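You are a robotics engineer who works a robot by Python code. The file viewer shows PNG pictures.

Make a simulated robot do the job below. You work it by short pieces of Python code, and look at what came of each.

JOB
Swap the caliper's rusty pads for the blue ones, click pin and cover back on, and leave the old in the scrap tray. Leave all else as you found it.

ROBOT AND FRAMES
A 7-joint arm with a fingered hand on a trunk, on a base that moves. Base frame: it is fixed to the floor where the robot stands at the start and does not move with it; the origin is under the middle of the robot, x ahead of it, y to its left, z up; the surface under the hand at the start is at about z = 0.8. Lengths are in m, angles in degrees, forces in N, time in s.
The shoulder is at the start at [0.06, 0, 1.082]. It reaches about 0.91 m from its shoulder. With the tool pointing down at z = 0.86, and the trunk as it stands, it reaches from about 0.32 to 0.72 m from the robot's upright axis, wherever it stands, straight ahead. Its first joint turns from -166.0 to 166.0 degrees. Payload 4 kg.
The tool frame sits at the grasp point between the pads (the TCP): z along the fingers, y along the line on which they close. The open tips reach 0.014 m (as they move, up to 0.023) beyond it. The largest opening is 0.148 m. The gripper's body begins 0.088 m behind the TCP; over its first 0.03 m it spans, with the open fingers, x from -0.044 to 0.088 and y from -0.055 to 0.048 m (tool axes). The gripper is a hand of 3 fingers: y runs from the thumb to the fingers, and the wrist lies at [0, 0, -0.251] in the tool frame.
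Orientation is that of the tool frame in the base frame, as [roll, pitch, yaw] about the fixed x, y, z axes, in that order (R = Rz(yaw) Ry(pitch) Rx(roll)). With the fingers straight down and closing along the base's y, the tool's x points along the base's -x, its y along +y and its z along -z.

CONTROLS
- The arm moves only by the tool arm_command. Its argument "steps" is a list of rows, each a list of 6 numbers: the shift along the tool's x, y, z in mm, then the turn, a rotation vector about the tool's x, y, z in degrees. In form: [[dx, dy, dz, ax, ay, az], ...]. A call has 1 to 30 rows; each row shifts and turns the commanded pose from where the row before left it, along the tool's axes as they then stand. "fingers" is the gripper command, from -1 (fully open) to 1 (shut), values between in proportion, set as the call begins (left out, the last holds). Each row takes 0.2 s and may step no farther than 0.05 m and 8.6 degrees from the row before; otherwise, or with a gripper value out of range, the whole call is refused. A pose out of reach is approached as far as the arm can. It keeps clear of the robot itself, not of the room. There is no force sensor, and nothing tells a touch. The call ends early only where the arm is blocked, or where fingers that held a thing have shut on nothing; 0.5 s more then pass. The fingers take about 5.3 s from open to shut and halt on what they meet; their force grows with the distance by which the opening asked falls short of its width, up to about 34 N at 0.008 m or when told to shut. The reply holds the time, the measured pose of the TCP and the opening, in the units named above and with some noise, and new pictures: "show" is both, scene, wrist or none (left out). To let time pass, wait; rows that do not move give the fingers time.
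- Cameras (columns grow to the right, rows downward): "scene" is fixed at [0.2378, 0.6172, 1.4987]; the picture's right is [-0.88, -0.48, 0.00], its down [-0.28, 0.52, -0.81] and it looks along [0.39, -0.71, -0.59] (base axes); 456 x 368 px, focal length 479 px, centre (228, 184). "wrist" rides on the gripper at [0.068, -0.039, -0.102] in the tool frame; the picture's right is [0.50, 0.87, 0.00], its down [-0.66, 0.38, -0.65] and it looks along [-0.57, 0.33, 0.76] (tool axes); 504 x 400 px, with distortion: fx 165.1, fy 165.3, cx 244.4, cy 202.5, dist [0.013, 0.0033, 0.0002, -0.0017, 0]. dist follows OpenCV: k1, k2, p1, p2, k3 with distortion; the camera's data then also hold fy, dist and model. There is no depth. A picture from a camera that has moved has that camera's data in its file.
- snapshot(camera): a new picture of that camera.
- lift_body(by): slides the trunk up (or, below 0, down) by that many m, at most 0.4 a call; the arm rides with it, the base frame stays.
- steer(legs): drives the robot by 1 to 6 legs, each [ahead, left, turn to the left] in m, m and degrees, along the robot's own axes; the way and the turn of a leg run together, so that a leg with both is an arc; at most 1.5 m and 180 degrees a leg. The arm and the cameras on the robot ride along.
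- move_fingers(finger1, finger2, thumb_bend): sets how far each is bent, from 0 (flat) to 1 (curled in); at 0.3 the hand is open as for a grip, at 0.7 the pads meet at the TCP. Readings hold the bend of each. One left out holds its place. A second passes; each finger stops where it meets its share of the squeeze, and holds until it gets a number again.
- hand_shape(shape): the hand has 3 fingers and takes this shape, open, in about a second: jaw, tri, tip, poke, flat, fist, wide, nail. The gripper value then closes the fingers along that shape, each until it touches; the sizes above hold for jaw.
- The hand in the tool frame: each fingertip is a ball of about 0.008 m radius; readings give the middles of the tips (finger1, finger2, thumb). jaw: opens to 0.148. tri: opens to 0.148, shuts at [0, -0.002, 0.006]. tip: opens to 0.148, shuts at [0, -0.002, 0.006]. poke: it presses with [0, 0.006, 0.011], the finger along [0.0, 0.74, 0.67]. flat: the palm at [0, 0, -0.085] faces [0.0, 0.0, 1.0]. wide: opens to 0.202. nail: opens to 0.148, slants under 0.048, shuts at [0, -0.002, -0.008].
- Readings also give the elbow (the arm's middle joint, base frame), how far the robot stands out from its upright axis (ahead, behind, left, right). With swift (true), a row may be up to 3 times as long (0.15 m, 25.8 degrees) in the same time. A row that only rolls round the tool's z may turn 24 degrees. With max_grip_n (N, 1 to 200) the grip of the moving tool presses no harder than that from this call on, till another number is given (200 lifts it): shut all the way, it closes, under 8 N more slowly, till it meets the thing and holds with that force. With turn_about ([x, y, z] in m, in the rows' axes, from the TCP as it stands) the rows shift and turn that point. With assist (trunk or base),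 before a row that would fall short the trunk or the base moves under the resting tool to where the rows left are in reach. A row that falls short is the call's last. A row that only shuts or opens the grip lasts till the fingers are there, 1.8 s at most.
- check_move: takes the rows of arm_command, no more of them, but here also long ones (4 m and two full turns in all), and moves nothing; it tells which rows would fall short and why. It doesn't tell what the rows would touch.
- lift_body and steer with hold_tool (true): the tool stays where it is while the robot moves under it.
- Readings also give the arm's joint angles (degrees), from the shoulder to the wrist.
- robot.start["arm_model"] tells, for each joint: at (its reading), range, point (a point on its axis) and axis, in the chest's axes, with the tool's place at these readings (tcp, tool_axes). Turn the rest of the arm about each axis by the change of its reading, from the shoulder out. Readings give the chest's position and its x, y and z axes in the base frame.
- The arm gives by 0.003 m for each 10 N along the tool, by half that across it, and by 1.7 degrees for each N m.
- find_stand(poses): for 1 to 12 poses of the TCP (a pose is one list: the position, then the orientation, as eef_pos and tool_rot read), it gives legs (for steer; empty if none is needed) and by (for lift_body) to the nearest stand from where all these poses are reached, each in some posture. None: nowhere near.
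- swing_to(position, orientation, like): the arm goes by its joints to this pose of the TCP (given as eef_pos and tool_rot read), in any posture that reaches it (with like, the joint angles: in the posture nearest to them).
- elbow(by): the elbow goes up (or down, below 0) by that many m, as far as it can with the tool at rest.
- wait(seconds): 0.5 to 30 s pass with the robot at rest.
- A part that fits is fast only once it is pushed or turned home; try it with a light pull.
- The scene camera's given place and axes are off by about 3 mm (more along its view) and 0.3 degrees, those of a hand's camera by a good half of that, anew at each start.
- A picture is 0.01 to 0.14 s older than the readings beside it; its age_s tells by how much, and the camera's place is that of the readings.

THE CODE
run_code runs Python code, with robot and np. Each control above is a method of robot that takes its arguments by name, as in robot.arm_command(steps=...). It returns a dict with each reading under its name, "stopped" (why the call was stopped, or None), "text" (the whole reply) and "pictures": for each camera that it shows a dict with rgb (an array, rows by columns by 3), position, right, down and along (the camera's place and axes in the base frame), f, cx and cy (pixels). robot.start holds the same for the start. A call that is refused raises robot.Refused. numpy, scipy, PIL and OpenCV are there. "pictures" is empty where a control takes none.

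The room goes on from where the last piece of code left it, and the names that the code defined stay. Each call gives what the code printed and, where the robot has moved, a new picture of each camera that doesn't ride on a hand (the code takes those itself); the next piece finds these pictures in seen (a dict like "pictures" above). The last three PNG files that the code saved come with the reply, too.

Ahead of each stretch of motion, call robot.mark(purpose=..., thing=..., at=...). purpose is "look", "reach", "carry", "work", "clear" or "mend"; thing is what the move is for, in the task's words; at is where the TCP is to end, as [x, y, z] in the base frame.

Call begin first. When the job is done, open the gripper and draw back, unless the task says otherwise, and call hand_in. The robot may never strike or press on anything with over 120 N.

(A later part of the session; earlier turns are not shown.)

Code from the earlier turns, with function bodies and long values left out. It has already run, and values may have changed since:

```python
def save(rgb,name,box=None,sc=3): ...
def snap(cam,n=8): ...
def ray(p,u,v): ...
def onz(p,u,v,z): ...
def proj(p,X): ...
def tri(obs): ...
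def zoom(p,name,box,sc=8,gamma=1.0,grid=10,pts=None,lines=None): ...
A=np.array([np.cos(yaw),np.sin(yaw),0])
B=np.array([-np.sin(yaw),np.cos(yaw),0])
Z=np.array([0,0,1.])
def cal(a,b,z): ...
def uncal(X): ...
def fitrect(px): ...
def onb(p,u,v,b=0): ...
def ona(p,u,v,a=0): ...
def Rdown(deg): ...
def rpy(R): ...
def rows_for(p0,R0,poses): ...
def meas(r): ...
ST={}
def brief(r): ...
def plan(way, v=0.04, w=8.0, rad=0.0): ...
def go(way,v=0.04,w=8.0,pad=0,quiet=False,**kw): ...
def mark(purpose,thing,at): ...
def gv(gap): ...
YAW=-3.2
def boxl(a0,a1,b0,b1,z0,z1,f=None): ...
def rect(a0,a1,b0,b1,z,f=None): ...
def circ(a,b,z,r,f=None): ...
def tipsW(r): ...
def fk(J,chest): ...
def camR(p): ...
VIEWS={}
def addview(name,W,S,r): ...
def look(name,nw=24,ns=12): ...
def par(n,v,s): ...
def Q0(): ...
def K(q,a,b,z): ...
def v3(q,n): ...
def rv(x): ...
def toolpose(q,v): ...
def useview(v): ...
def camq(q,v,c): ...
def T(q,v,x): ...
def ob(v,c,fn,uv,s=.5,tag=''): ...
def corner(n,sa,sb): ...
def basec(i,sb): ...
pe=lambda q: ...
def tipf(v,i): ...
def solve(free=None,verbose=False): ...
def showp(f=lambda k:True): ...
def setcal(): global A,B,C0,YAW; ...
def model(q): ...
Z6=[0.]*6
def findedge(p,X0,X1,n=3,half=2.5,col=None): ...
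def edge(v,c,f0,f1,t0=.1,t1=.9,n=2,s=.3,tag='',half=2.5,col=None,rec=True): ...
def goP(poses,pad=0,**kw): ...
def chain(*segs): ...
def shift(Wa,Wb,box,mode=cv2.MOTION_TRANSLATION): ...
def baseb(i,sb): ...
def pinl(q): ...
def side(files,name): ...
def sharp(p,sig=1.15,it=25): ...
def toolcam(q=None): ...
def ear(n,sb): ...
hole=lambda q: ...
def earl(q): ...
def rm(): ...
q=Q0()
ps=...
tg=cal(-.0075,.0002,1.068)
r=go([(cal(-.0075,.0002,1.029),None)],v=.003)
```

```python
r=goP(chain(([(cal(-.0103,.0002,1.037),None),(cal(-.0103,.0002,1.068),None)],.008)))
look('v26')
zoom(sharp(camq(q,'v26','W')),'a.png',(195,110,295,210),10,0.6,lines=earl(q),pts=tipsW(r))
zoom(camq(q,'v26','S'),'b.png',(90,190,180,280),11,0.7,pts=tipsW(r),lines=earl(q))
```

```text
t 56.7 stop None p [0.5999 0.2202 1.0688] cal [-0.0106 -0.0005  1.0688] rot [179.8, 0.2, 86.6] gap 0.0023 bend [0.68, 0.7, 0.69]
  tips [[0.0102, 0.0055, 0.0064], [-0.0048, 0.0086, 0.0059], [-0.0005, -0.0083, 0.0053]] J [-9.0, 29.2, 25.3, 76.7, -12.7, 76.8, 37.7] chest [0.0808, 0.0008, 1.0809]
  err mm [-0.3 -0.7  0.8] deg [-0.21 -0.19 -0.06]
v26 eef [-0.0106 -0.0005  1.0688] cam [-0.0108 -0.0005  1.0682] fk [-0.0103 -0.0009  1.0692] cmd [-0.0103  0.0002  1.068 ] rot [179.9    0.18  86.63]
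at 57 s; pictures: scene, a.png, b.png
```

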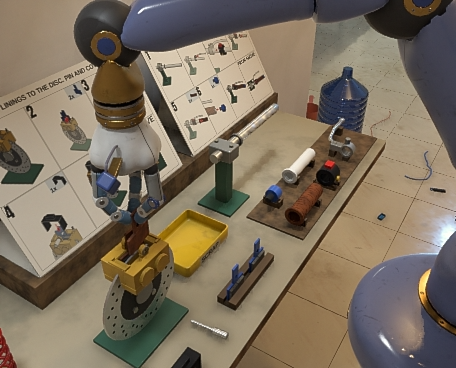

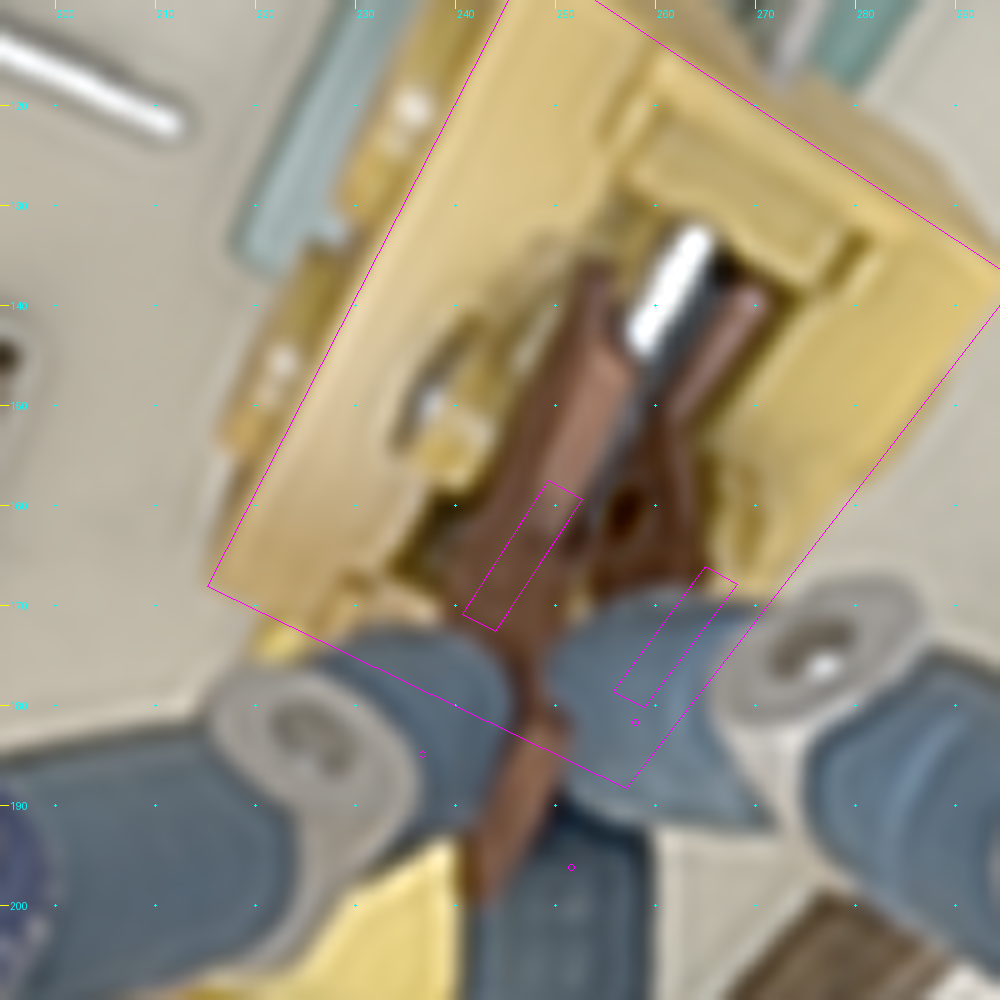

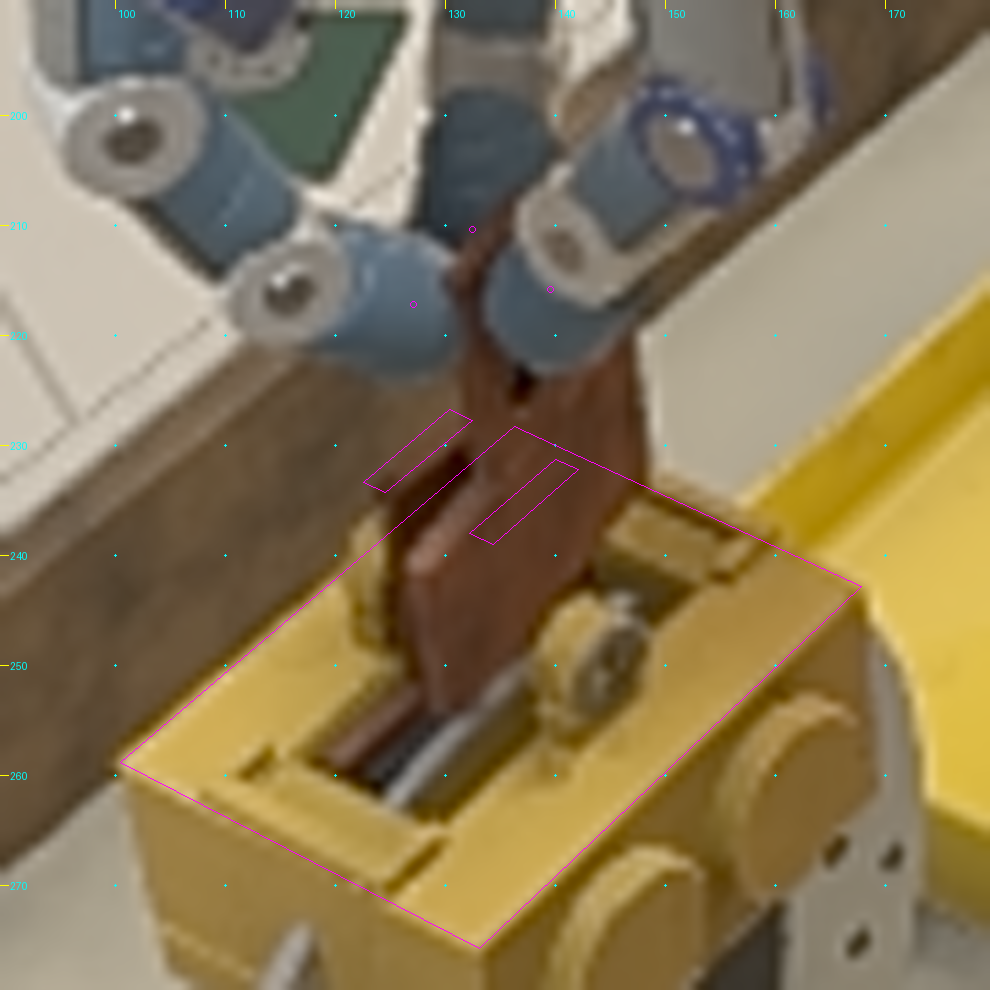

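```python
def tilt(R,deg): return rv(-B*np.radians(deg))@R
RW=Rdown(YAW-90)
print(tilt(RW,35)[:,2])
TR1=np.array([.650,-.019,.857])
mark('carry','near rusty pad',TR1)
ps=chain(([(cal(-.011,-.004,1.078),None),(cal(-.012,-.05,1.085),None),(np.array([.607,.07,1.05]),tilt(RW,5)),(np.array([.632,0,.97]),tilt(RW,22)),(TR1+[-.003,.002,.05],tilt(RW,33)),(TR1+[0,0,.015],tilt(RW,35))],.028),([(TR1,None)],.006))
print(len(ps),robot.check_move(steps=rows_for(ST['p'],ST['R'],ps))['text'])
r=goP(ps)
look('v27',12,8)
zoom(sharp(camq(q,'v27','W')),'a.png',(150,70,350,270),5,0.8)
zoom(camq(q,'v27','S'),'b.png',(130,150,290,310),6,0.8)
```

```text
[ 0.5726 -0.0334 -0.8192]
19 every row is in reach
fingertips at the last pose, as now bent (base frame): [[0.658, -0.009, 0.855], [0.659, -0.025, 0.856], [0.646, -0.019, 0.848]]
t 61.0 stop None p [ 0.6496 -0.0199  0.8578] cal [ 0.053  -0.2373  0.8578] rot [145.0, 0.2, 86.6] gap 0.0065 bend [0.7, 0.67, 0.68]
  tips [[0.0072, 0.0054, 0.004], [-0.0122, 0.005, 0.0057], [0.0002, -0.0146, 0.007]] J [-11.1, 32.7, -14.6, 125.5, -22.3, -13.5, 27.9] chest [0.0808, 0.0008, 1.0809]
  err mm [-0.4 -0.9  0.8] deg [-0.2   0.01 -0.06]
v27 eef [ 0.053  -0.2373  0.8578] cam [ 0.0546 -0.2377  0.8581] fk [ 0.0536 -0.2369  0.8586] cmd [ 0.0534 -0.2364  0.857 ] rot [145.04   0.17  86.61]
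at 61 s; pictures: scene, a.png, b.png
```

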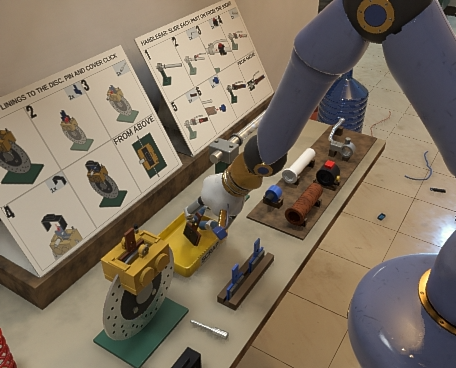

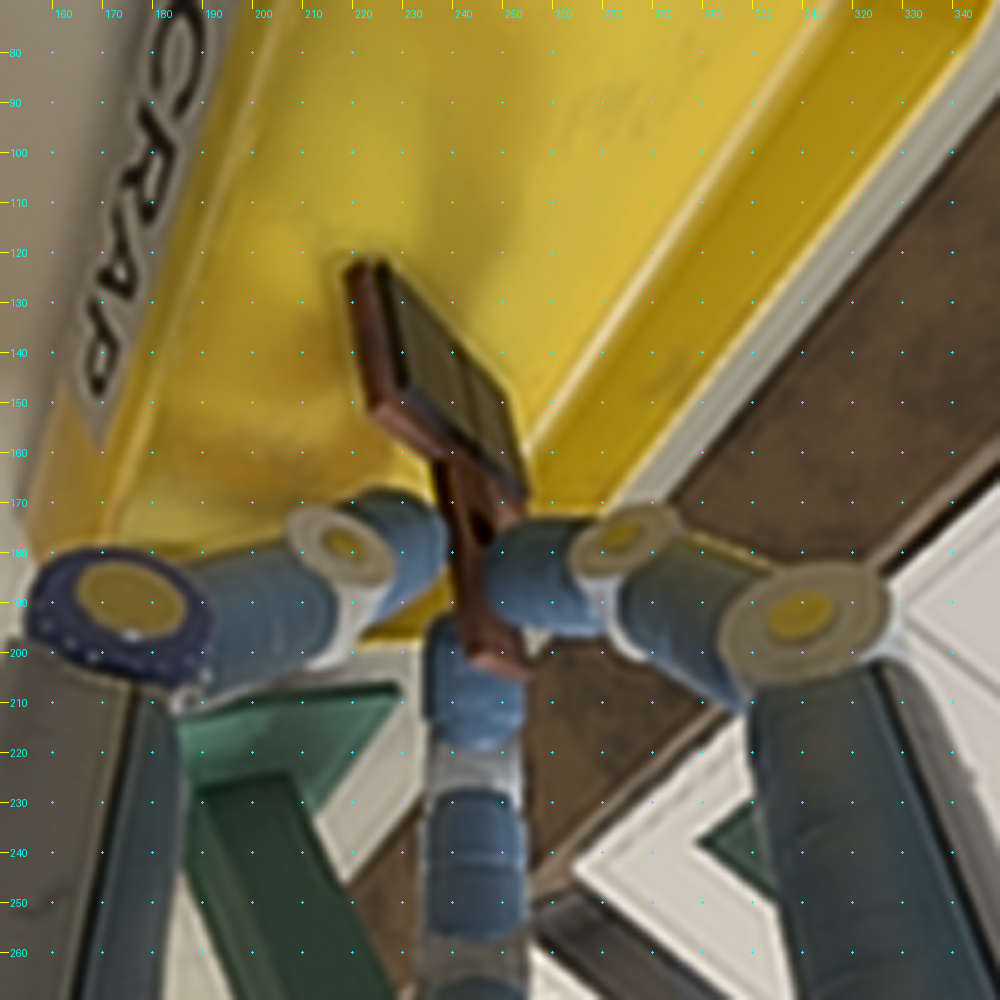

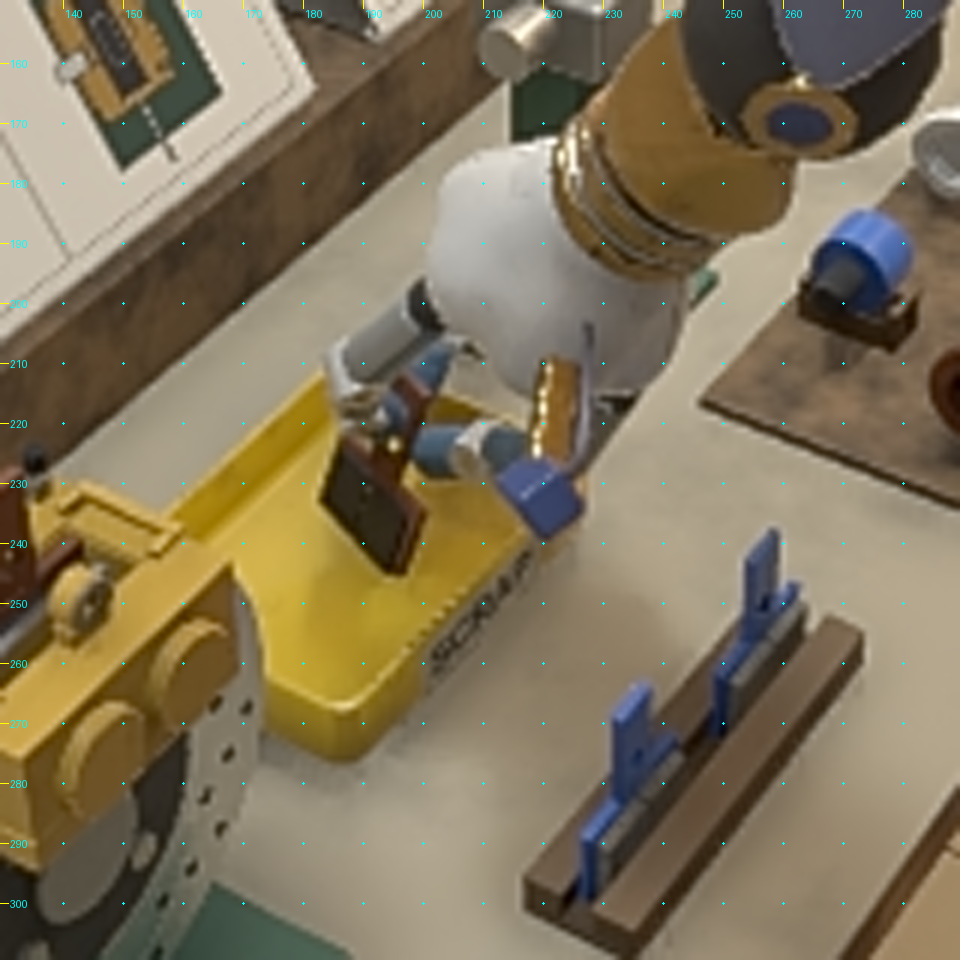

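```python
mark('clear','near rusty pad',TR1+[-.02,0,.05])
r=robot.arm_command(steps=[Z6],fingers=gv(.05)); brief(r)
look('v28',8,6)
zoom(sharp(camq(q,'v28','W')),'a.png',(150,70,350,270),5,0.8)
zoom(camq(q,'v28','S'),'b.png',(130,150,290,310),6,0.8)
```

```text
t 62.5 stop None p [ 0.6486 -0.0202  0.8574] cal [ 0.052  -0.2377  0.8574] rot [144.9, 0.2, 86.6] gap 0.0499 bend [0.57, 0.57, 0.57]
  tips [[0.0273, 0.0166, 0.0066], [-0.0283, 0.0169, 0.0066], [0.0001, -0.0337, 0.0058]] J [-11.1, 32.7, -14.7, 125.7, -22.3, -13.7, 27.8] chest [0.0808, 0.0008, 1.0809]
  err mm [-1.4 -1.2  0.4] deg [-0.21 -0.09 -0.06]
v28 eef [ 0.052  -0.2377  0.8574] cam [ 0.0529 -0.239   0.8576] fk [ 0.0526 -0.2377  0.8581] cmd [ 0.0534 -0.2364  0.857 ] rot [144.93   0.19  86.67]
at 63 s; pictures: scene, a.png, b.png
```

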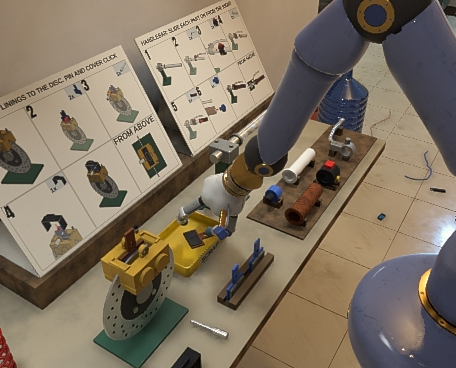

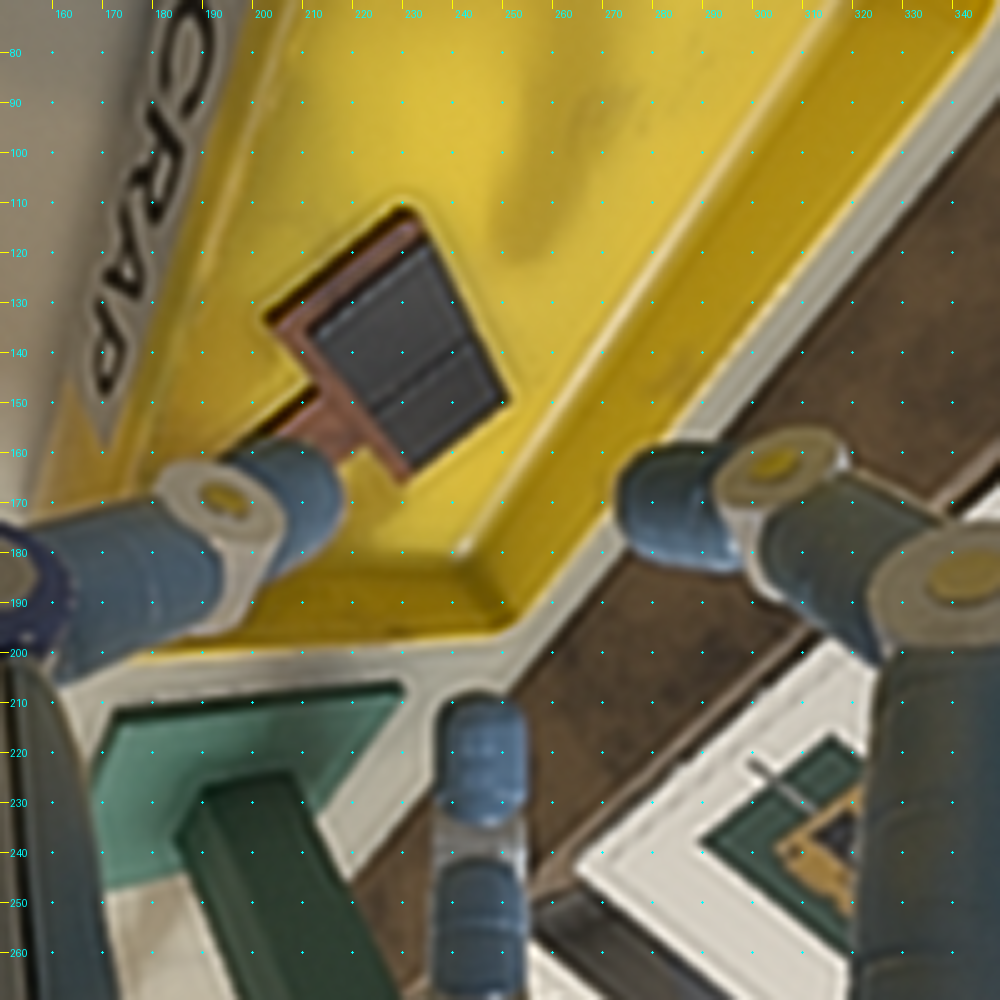

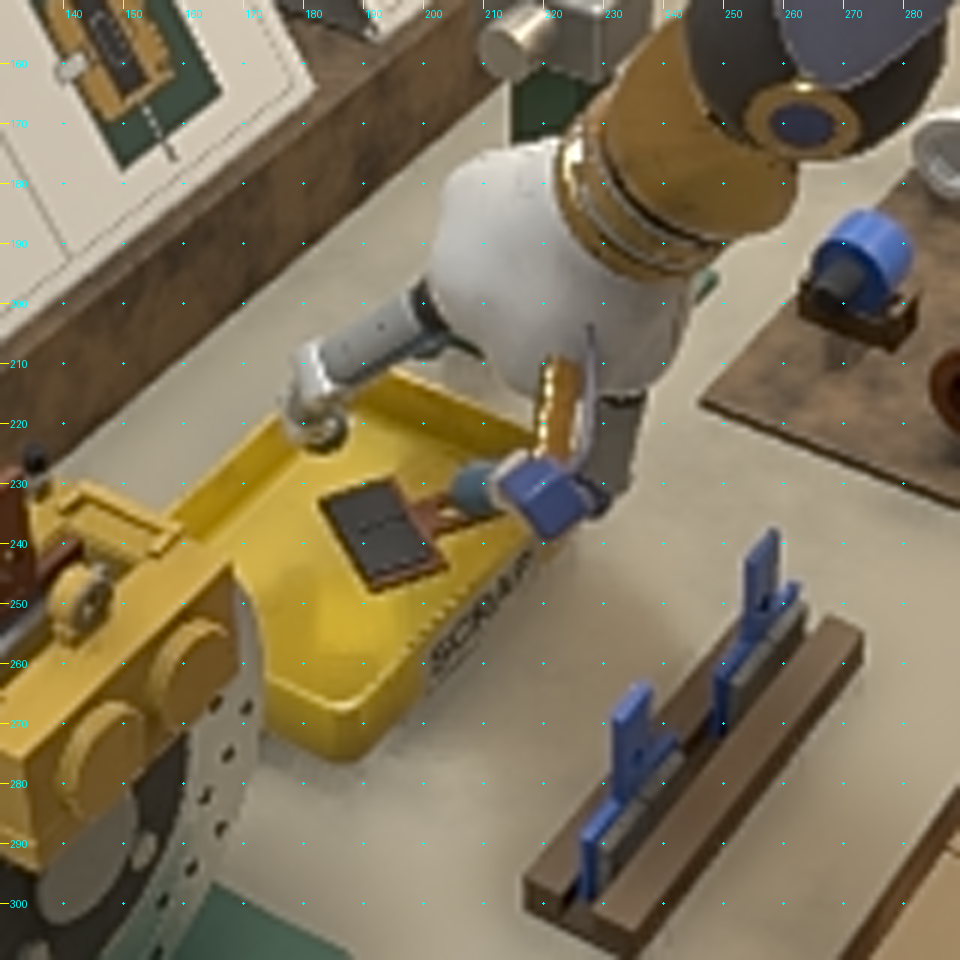

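```python
tg=cal(.0140,-.0003,1.0212)
mark('reach','far rusty pad',tg)
ps=chain(([(TR1+[-.008,.002,.05],tilt(RW,32)),(np.array([.63,.0,.98]),tilt(RW,18)),(np.array([.62,.07,1.05]),tilt(RW,4)),(cal(.013,-.05,1.068),RW),(cal(.014,-.008,1.058),RW),(tg+[0,0,.024],RW)],.032),([(tg,None)],.008))
r=goP(ps,fingers=gv(.030),max_grip_n=15)
look('v29')
zoom(sharp(camq(q,'v29','W')),'a.png',(185,110,285,215),10,0.6,lines=earl(q),pts=tipsW(r))
zoom(camq(q,'v29','S'),'b.png',(90,190,180,280),11,0.7,pts=tipsW(r),lines=earl(q))
```

```text
t 66.6 stop None p [0.6253 0.2184 1.0211] cal [ 0.0149 -0.0009  1.0211] rot [179.7, 0.4, 86.5] gap 0.0299 bend [0.62, 0.62, 0.62]
  tips [[0.0189, 0.0109, 0.0061], [-0.0189, 0.0116, 0.0062], [-0.0006, -0.0226, 0.007]] J [-7.1, 35.5, 27.5, 76.1, -16.8, 72.2, 38.9] chest [0.0785, 0.0001, 1.0821]
  err mm [ 0.9 -0.6 -0.1] deg [-0.42 -0.28 -0.16]
v29 eef [ 0.0149 -0.0009  1.0211] cam [ 0.0134 -0.0015  1.0216] fk [ 0.0153 -0.0013  1.0208] cmd [ 0.014  -0.0003  1.0212] rot [179.75   0.26  86.48]
at 67 s; pictures: scene, a.png, b.png
```

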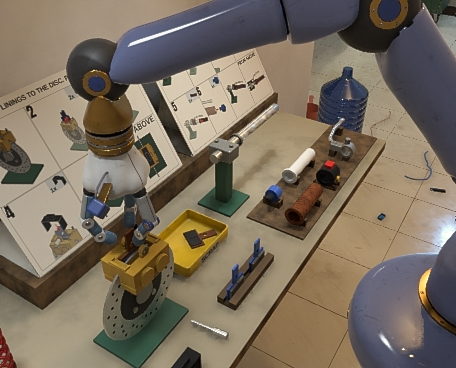

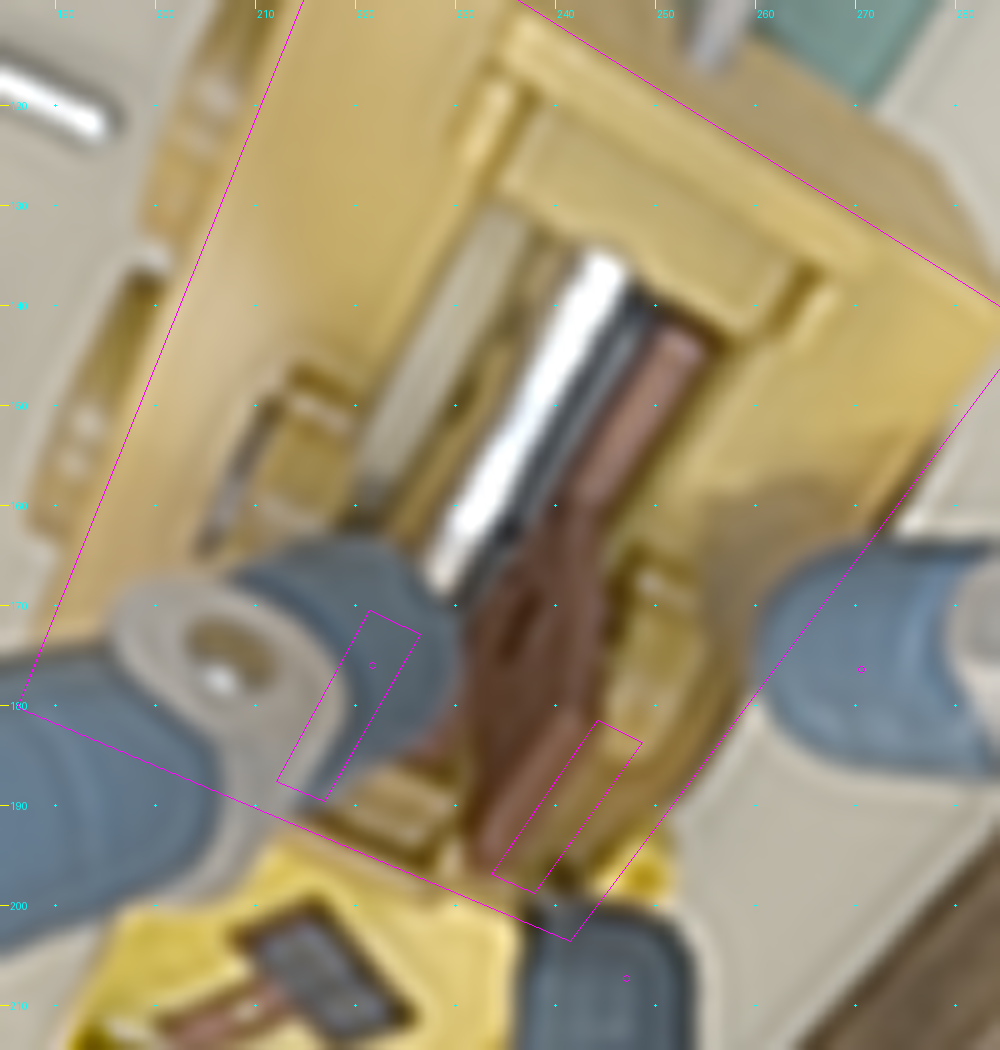

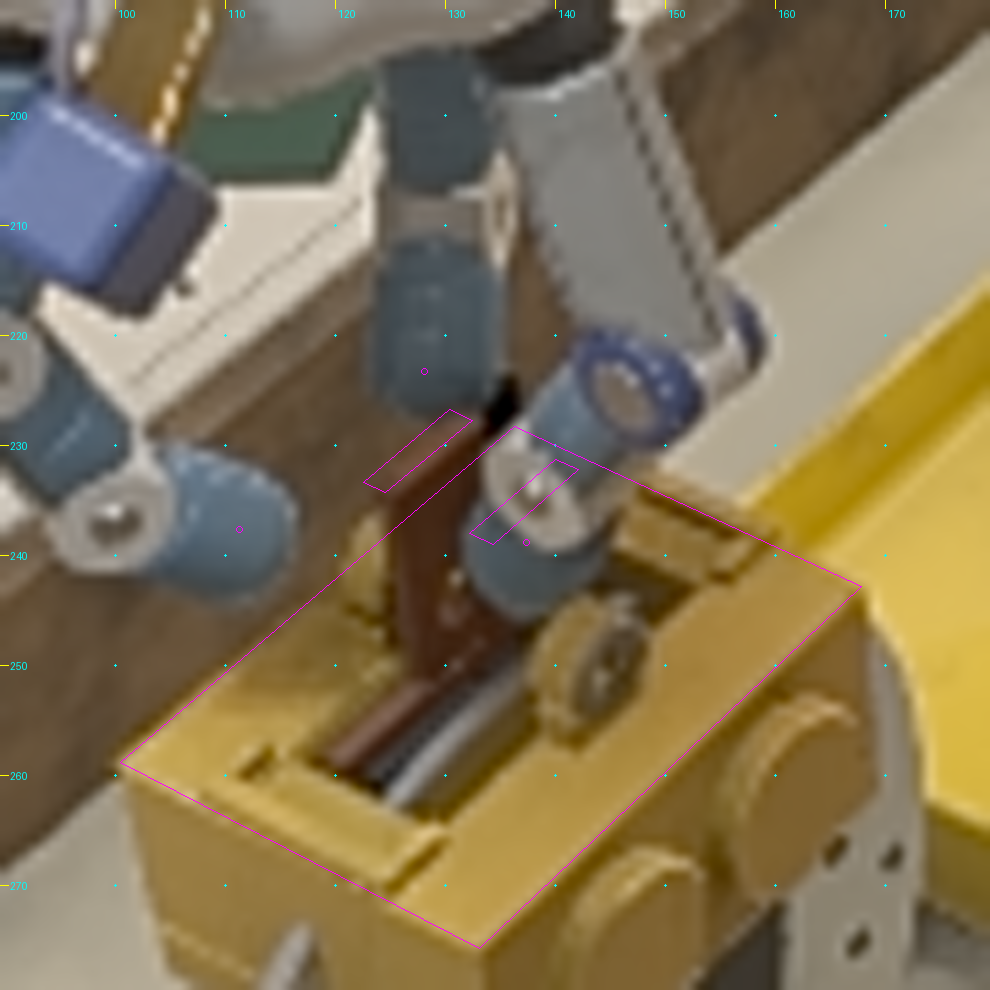

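```python
r=go([(ST['p']-.0022*A+.0009*B,None)],v=.003,fingers=gv(.024))
r=robot.move_fingers(finger1=.712,finger2=.712,thumb_bend=.66); brief(r)
look('v30',12,4)
r=robot.move_fingers(thumb_bend=.705); brief(r)
look('v31')
zoom(sharp(camq(q,'v30','W')),'b.png',(185,110,285,215),8,0.6,lines=earl(q),pts=tipsW(VIEWS['v30']['r']))
zoom(sharp(camq(q,'v31','W')),'a.png',(185,110,285,215),8,0.6,lines=earl(q),pts=tipsW(r))
print(shift(VIEWS['v30']['W'],VIEWS['v31']['W'],(205,100,285,135)))
```

```text
t 67.3 stop None p [0.6225 0.2201 1.0205] cal [0.012  0.0007 1.0205] rot [179.6, 0.2, 86.4] gap 0.0253 bend [0.65, 0.65, 0.63]
  tips [[0.016, 0.0092, 0.0052], [-0.0165, 0.0092, 0.0051], [-0.0004, -0.0178, 0.0049]] J [-7.2, 35.0, 27.6, 76.7, -16.7, 72.0, 39.1] chest [0.0786, 0.0001, 1.0821]
  err mm [ 0.2  0.1 -0.7] deg [-0.22 -0.39 -0.26]
t 68.2 stop None p [0.6226 0.22   1.0206] cal [0.0121 0.0006 1.0206] rot [179.7, 0.1, 86.6] gap 0.0058 bend [0.7, 0.7, 0.66]
  tips [[0.0069, 0.0042, 0.0049], [-0.0073, 0.0031, 0.0059], [-0.0003, -0.0159, 0.0055]] J [-7.2, 35.1, 27.6, 76.7, -16.6, 72.0, 39.1] chest [0.0785, 0.0001, 1.0821]
  err mm [ 0.3 -0.  -0.6] deg [-0.12 -0.29 -0.06]
v30 eef [0.0121 0.0006 1.0206] cam [ 0.0134 -0.0003  1.0215] fk [0.0119 0.0005 1.0213] cmd [0.0118 0.0006 1.0212] rot [179.62   0.18  86.54]
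t 69.5 stop None p [0.6225 0.2201 1.0203] cal [0.012  0.0007 1.0203] rot [179.7, 0.1, 86.6] gap 0.0009 bend [0.7, 0.7, 0.7]
  tips [[0.0058, 0.0041, 0.0049], [-0.0069, 0.0038, 0.0049], [-0.0004, -0.011, 0.0072]] J [-7.2, 35.1, 27.6, 76.7, -16.6, 72.0, 39.1] chest [0.0785, 0.0002, 1.0821]
  err mm [ 0.2  0.1 -0.9] deg [-0.12 -0.29 -0.06]
v31 eef [0.012  0.0007 1.0203] cam [ 0.0134 -0.0002  1.0212] fk [0.0119 0.0005 1.0213] cmd [0.0118 0.0006 1.0212] rot [179.65   0.18  86.54]
(array([0.08, 0.21]), 0.994)
at 69 s; pictures: scene, b.png, a.png
```

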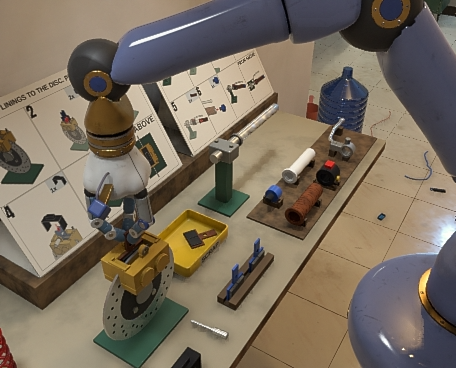

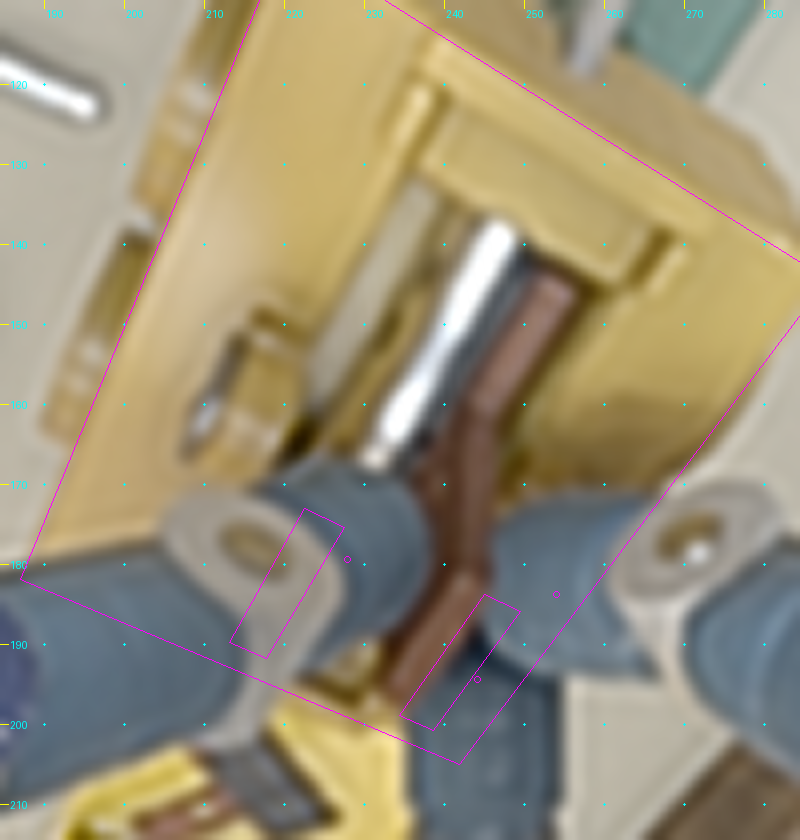

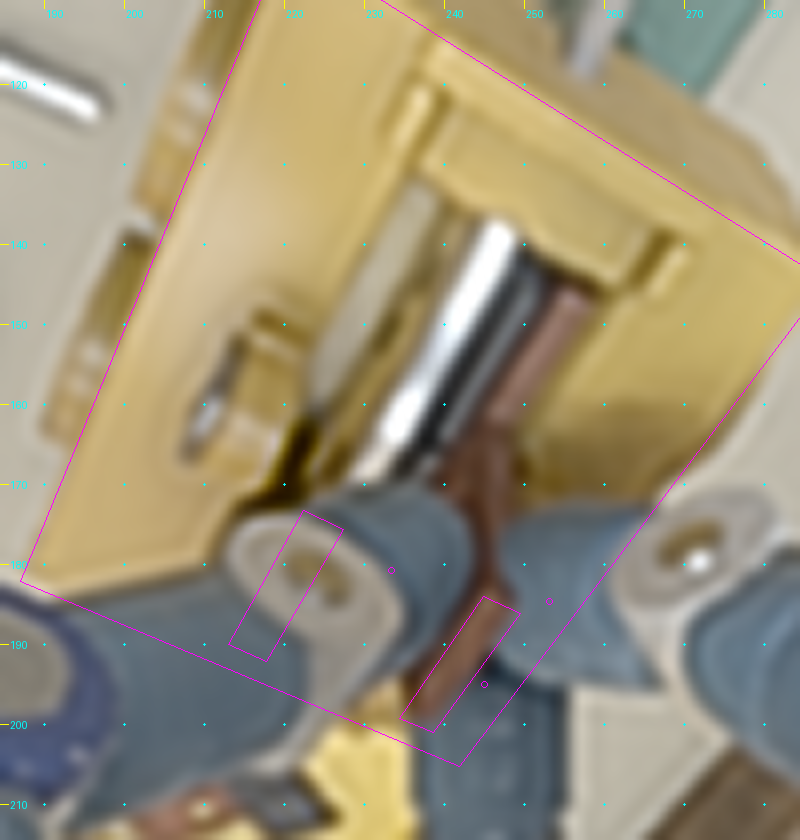

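```python
tg=ST['p']+[0,0,.050]
mark('work','far rusty pad',tg)
r=goP(chain(([(ST['p']+[0,0,.006],None)],.003),([(tg,None)],.009)))
look('v32')
zoom(sharp(camq(q,'v32','W')),'a.png',(195,110,295,215),10,0.6,pts=tipsW(r))
zoom(camq(q,'v32','S'),'b.png',(85,185,175,275),11,0.6,pts=tipsW(r))
```

```text
t 71.9 stop None p [0.622  0.2186 1.0715] cal [ 0.0116 -0.0008  1.0715] rot [179.7, 0.1, 86.6] gap 0.0008 bend [0.71, 0.7, 0.69]
  tips [[0.0058, 0.0041, 0.0049], [-0.0069, 0.0038, 0.0049], [-0.0004, -0.011, 0.0072]] J [-7.9, 33.4, 27.8, 70.3, -15.5, 79.7, 38.0] chest [0.0785, 0.0002, 1.0821]
  err mm [-0.3 -1.4  0.3] deg [-0.12 -0.29 -0.06]
v32 eef [ 0.0116 -0.0008  1.0715] cam [ 0.0114 -0.0002  1.0716] fk [0.0117 0.0009 1.0713] cmd [0.0118 0.0006 1.0712] rot [179.71   0.14  86.51]
at 72 s; pictures: scene, a.png, b.png
```

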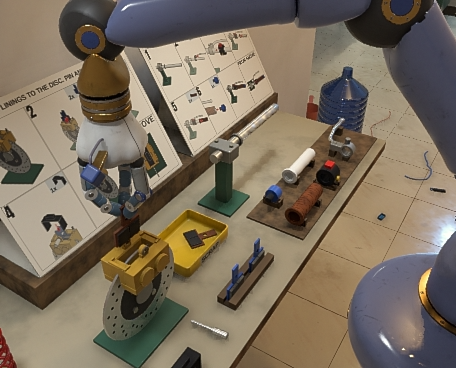

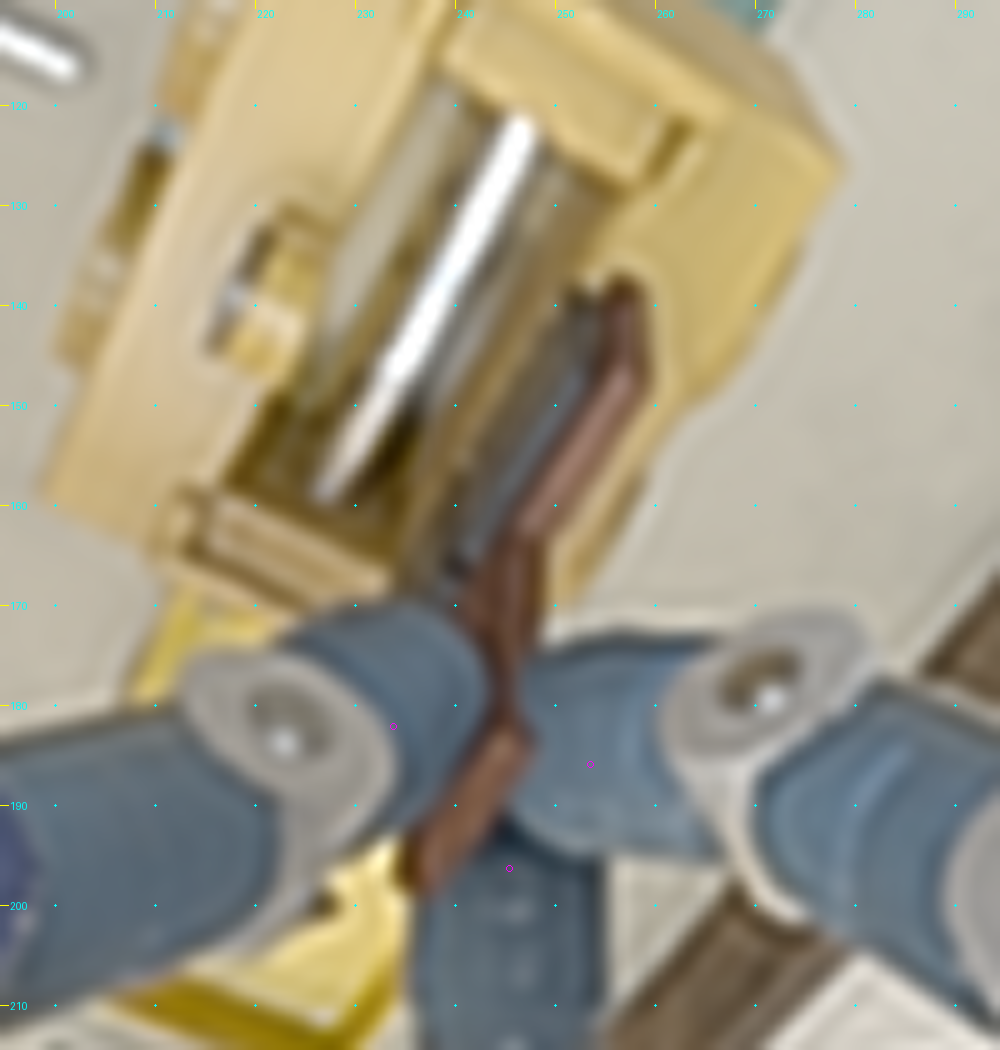

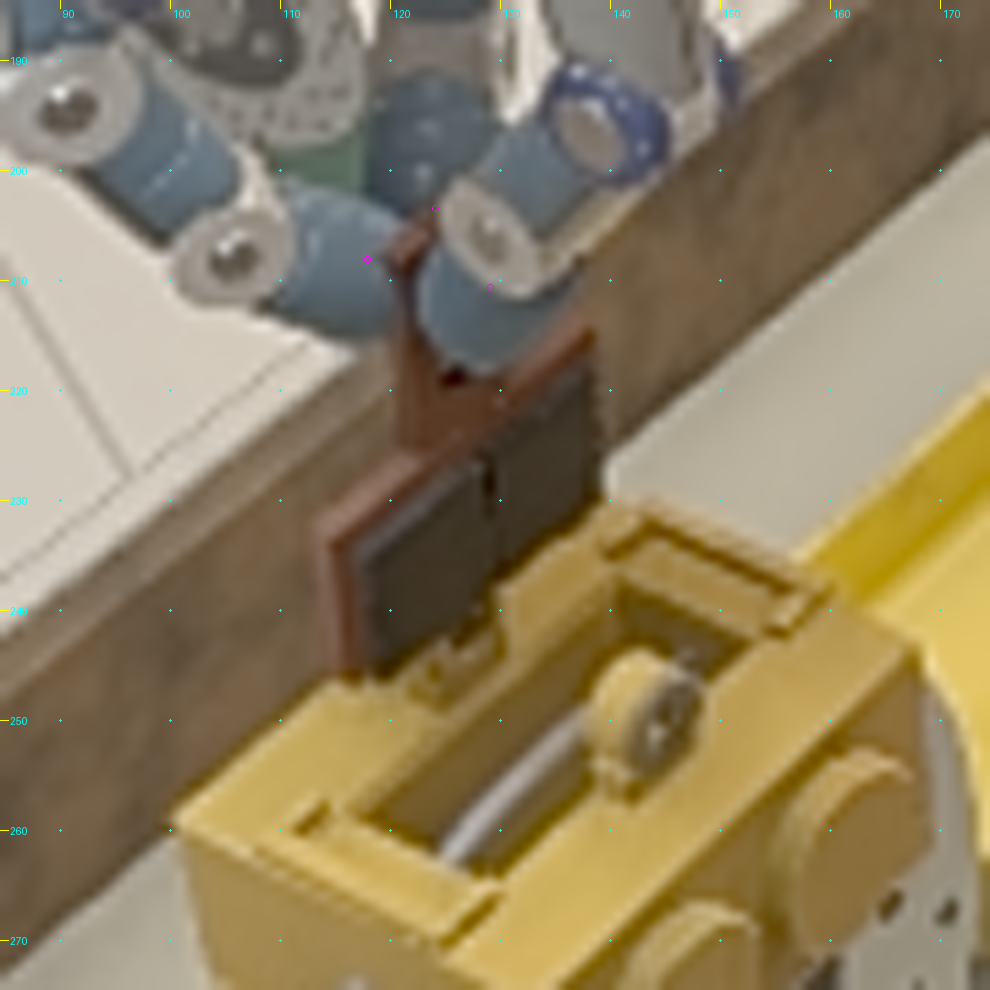

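```python
TR2=np.array([.659,.049,.8595])
mark('carry','far rusty pad',TR2)
ps=chain(([(cal(.010,-.003,1.083),None),(cal(.006,-.05,1.09),None),(np.array([.62,.09,1.06]),tilt(RW,5)),(np.array([.642,.05,.98]),tilt(RW,20)),(TR2+[-.003,0,.05],tilt(RW,29)),(TR2+[0,0,.015],tilt(RW,30))],.028),([(TR2,None)],.006))
r=goP(ps)
look('v33',12,8)
print(shift(VIEWS['v32']['W'],VIEWS['v33']['W'],(238,145,260,200)))
zoom(sharp(camq(q,'v33','W')),'a.png',(150,70,350,270),5,0.8)
zoom(camq(q,'v33','S'),'b.png',(130,150,290,310),6,0.8)
```

```text
t 76.4 stop None p [0.6594 0.0492 0.859 ] cal [ 0.0588 -0.1678  0.859 ] rot [150.0, 0.3, 86.5] gap 0.0009 bend [0.71, 0.71, 0.69]
  tips [[0.0058, 0.0041, 0.0049], [-0.0069, 0.0038, 0.0049], [-0.0004, -0.011, 0.0072]] J [-21.1, 33.7, -15.0, 119.0, -42.6, -1.5, 56.9] chest [0.0782, 0.0002, 1.0822]
  err mm [ 0.4  0.2 -0.5] deg [-0.3   0.02 -0.16]
v33 eef [ 0.0588 -0.1678  0.859 ] cam [ 0.058  -0.1684  0.86  ] fk [ 0.0582 -0.1672  0.86  ] cmd [ 0.0584 -0.168   0.8595] rot [149.96   0.31  86.53]
(array([ 0.11, -0.5 ]), 0.779)
at 76 s; pictures: scene, a.png, b.png
```

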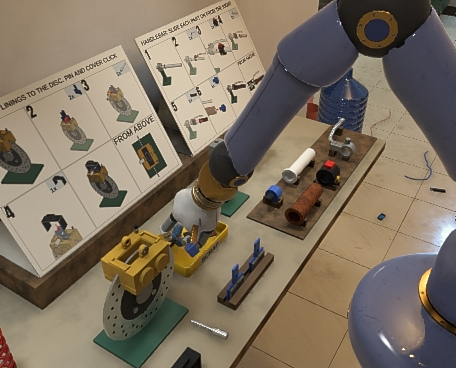

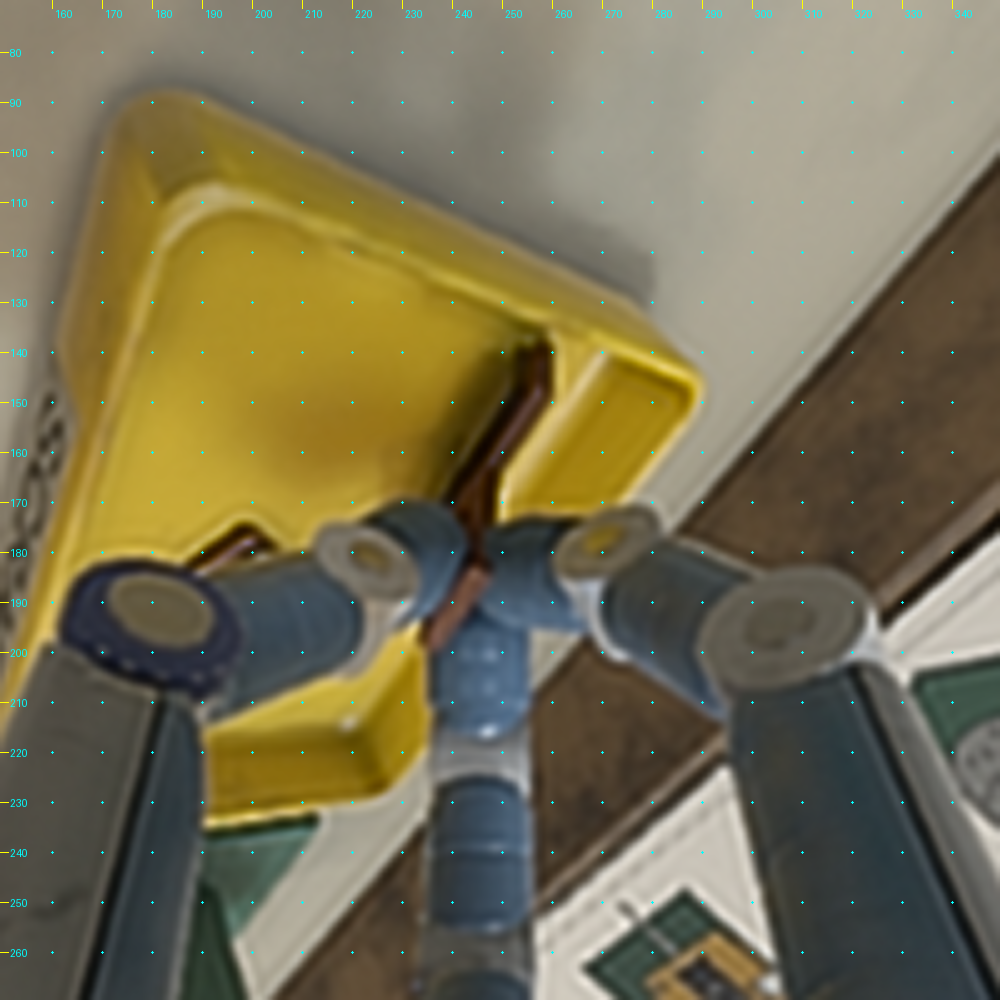

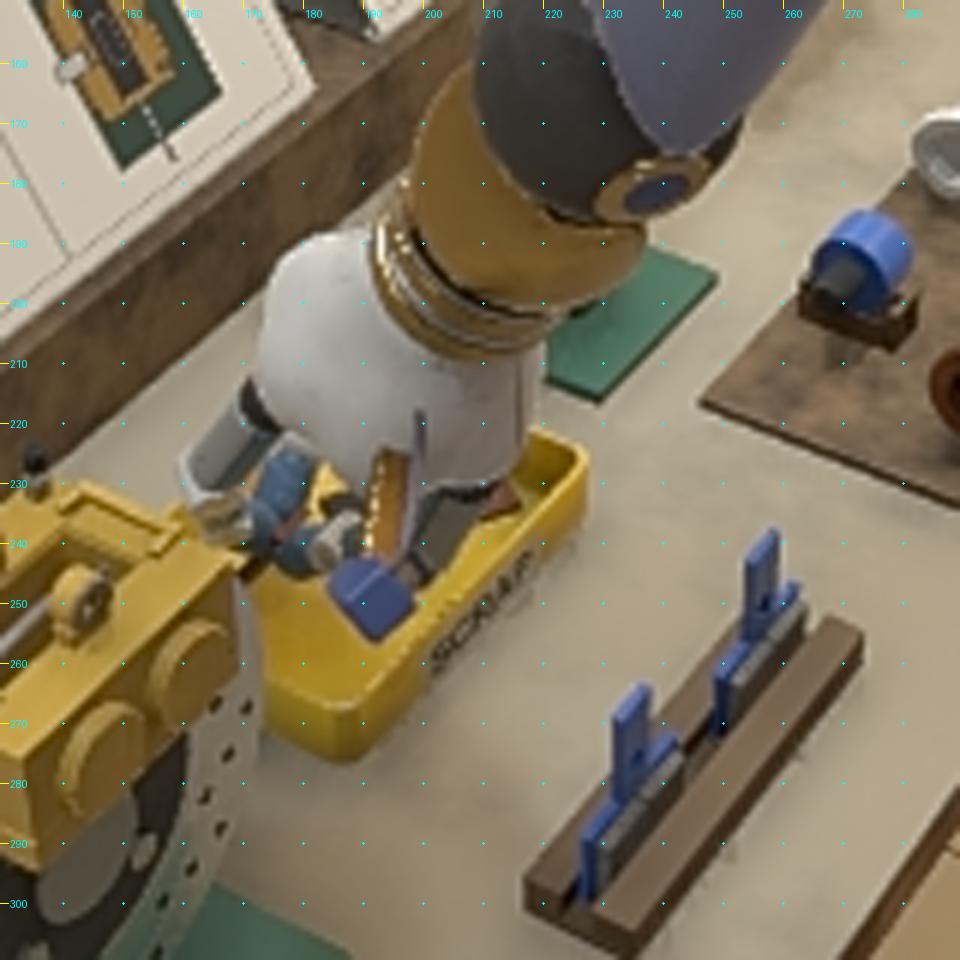

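```python
mark('clear','far rusty pad',TR2+[-.02,0,.05])
r=robot.arm_command(steps=[Z6],fingers=gv(.05)); brief(r)
look('v34',8,6)
zoom(sharp(camq(q,'v34','W')),'a.png',(150,70,350,270),4,0.8)
for n,v,s in [('p_t',.004,.0005),('p_l',.004,.001),('p_w',.025,.003),('p_d1',.036,.003),('p_d2',.066,.003),('p_lw',.023,.003),('p_ld',.002,.002)]: par(n,v,s)
PADS={}
def newpad(n,p,R,view=None,sp=.01,sr=np.radians(15)):
    PADS[n]=dict(R=R,view=view)
    sp=np.ones(3)*sp; sr=np.ones(3)*sr
    for i,c in enumerate('xyz'): par(n+'_'+c,p[i],sp[i]); par(n+'_r'+c,0,sr[i])
def padpose(q,n,v=None):
    p=v3(q,n+'_'); R=PADS[n]['R']@rv(v3(q,n+'_r'))
    if PADS[n]['view']:
        tp,tR=toolpose(q,v or PADS[n]['view']); return tp+tR@p,tR@R
    return p,R
# pad frame: x = from lining to back, y along, z up; origin ear top centre
def PP(n,kind,sy,sx=0,v=None):
    def f(q):
        p,R=padpose(q,n,v); x=sx*q['p_t']/2
        L={'ear':(x,sy*q['e_hb'],0),'root':(x,sy*q['e_hb'],-q['p_d1']),'sh':(x,sy*q['p_w'],-q['p_d1']),'bot':(x,sy*q['p_w'],-q['p_d2']),
           'lt':(-q['p_t']/2-q['p_l'],sy*q['p_lw'],-q['p_d1']-q['p_ld']),'lb':(-q['p_t']/2-q['p_l'],sy*q['p_lw'],-q['p_d2']+q['p_ld'])}[kind]
        return p+R@np.array(L)
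    return f
RC=np.array([A,B,Z]).T
newpad('O2',[0,-.003,-.002],RW.T@RC,'v32')
for k,sy,sx,uv in [('ear',1,0,(245.8,183.3)),('ear',-1,0,(236.3,198)),('sh',1,0,(257.7,146.5)),('bot',1,0,(256.5,137.3)),('lb',1,0,(251.3,138.5))]: ob('v32','W',PP('O2',k,sy,sx),uv,.6,'O2'+k)
for k,sy,sx,uv in [('ear',1,0,(121,207.5)),('sh',1,0,(114.3,232.5)),('bot',1,0,(116,246.5)),('sh',-1,-1,(138.7,215)),('lb',1,0,(119.3,246)),('lb',-1,0,(139.3,231))]: ob('v32','S',PP('O2',k,sy,sx),uv,.5,'O2'+k)
newpad('N1',[.515,.076,.868],RC,sr=np.radians([1,4,3])); newpad('N2',[.51,-.004,.868],RC,sr=np.radians([1,4,3]))
for k,sy,uv in [('ear',1,(232.7,268.7)),('ear',-1,(237,263.8)),('sh',1,(227.5,288.8)),('sh',-1,(241.3,272)),('lt',1,(231,290.3)),('lt',-1,(243.7,275))]: ob('v0','S',PP('N1',k,sy),uv,.5,'N1'+k)
for k,sy,uv in [('ear',1,(254.5,243.3)),('ear',-1,(258.7,237.8)),('sh',1,(249.7,262)),('sh',-1,(262,246.8))]: ob('v0','S',PP('N2',k,sy),uv,.5,'N2'+k)
ob('v7','W',PP('N1','ear',0),(189,297.5),1,'N1');ob('v2','W',PP('N1','ear',0),(170,164.7),1,'N1');ob('v0','W',PP('N1','ear',0),(316,205.5),1,'N1');ob('v0','W',PP('N2','ear',0),(297.3,193.5),1,'N2')
for n,v in dict(pk_a=.012,pk_b=.0265).items(): par(n,v,.003)
def pk(sa,sb): return lambda q:K(q,sa*q['pk_a'],sb*q['pk_b'],q['bod_z'])
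ob('v32','S',pk(1,1),(116.5,258.7),.5,'pk');ob('v32','S',pk(1,-1),(140.3,236.5),.5,'pk');ob('v32','S',pk(-1,1),(129.5,264.5),.5,'pk')
ob('v32','W',corner('bod',1,1),(279.5,126),.7,'bod');ob('v32','W',corner('bod',-1,-1),(198.3,159.5),.7,'bod')
ob('v32','W',pk(-1,1),(238.7,117.3),.7,'pk');ob('v32','W',pk(1,1),(257.7,129.5),.7,'pk');ob('v32','W',pk(-1,-1),(216.7,157),.7,'pk')
solve(); showp(lambda k:k[0]!='v'); setcal(); RW=Rdown(YAW-90)
```

```text
t 78.0 stop None p [0.6589 0.0511 0.8582] cal [ 0.0582 -0.1659  0.8582] rot [150.0, 0.4, 86.6] gap 0.0479 bend [0.57, 0.57, 0.57]
  tips [[0.0285, 0.0162, 0.0058], [-0.0277, 0.0164, 0.0057], [-0.0001, -0.0326, 0.0061]] J [-21.1, 33.8, -15.0, 118.9, -42.6, -1.5, 56.9] chest [0.0785, 0.0001, 1.0821]
  err mm [-0.1  2.1 -1.3] deg [-0.4   0.02 -0.06]
v34 eef [ 0.0582 -0.1659  0.8582] cam [ 0.0581 -0.1684  0.8594] fk [ 0.0587 -0.1671  0.8596] cmd [ 0.0584 -0.168   0.8595] rot [149.99   0.36  86.61]
cost 178.2 n 287
sx -0.75±2.02; srx -0.19±0.12; wx 1.17±0.45; wrx -0.02±0.06; sy -1.51±2.14; sry 0.23±0.11; wy -2.10±0.37; wry 0.09±0.08; sz -1.81±1.28; srz -0.13±0.17; wz -3.69±0.64; wrz 0.02±0.11; cx 610.43±0.27; cy 220.03±0.24; cyaw -3.37±0.14; cov_a 12.53±0.19; cov_b 35.74±0.18; cov_z 1028.36±0.64; rib_a 5.71±0.29; rib_b 14.69±0.29; rib_z 1039.32±0.71; bod_a 31.71±0.13; bod_b 40.37±0.19; bod_z 987.12±0.63; ba0 -40.36±0.27; ba1 59.88±0.37; bb 70.00±0.20; bz 805.83±0.90; pin_a0 -47.38±0.56; pin_z 997.67±1.13; tz 801.49±0.68; en_a -9.32±0.45; ef_a 9.38±0.48; en_b -0.42±0.26; ef_b -0.47±0.30; e_hb 8.53±0.14; e_z 1022.99±0.66; hole_a -20.09±1.85; hole_z 997.50±1.58; p_t 3.96±0.49; p_l 3.33±0.54; p_w 24.59±0.40; p_d1 36.26±0.79; p_d2 64.15±1.28; p_lw 21.24±0.52; p_ld 2.05±0.86; O2_x -0.42±0.97; O2_rx 0.80±0.79; O2_y -4.60±0.75; O2_ry -3.68±0.72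; O2_z -1.03±1.48; O2_rz -0.39±1.07; N1_x 513.95±0.80; N1_rx 0.14±0.85; N1_y 75.32±1.32; N1_ry 0.76±1.37; N1_z 870.72±1.46; N1_rz -0.36±1.21; N2_x 509.05±1.20; N2_rx -0.10±0.87; N2_y -4.33±1.97; N2_ry 0.18±1.53; N2_z 870.83±2.16; N2_rz 0.22±1.44; pk_a 12.39±0.38; pk_b 26.52±0.39
at 78 s; pictures: scene, a.png
```

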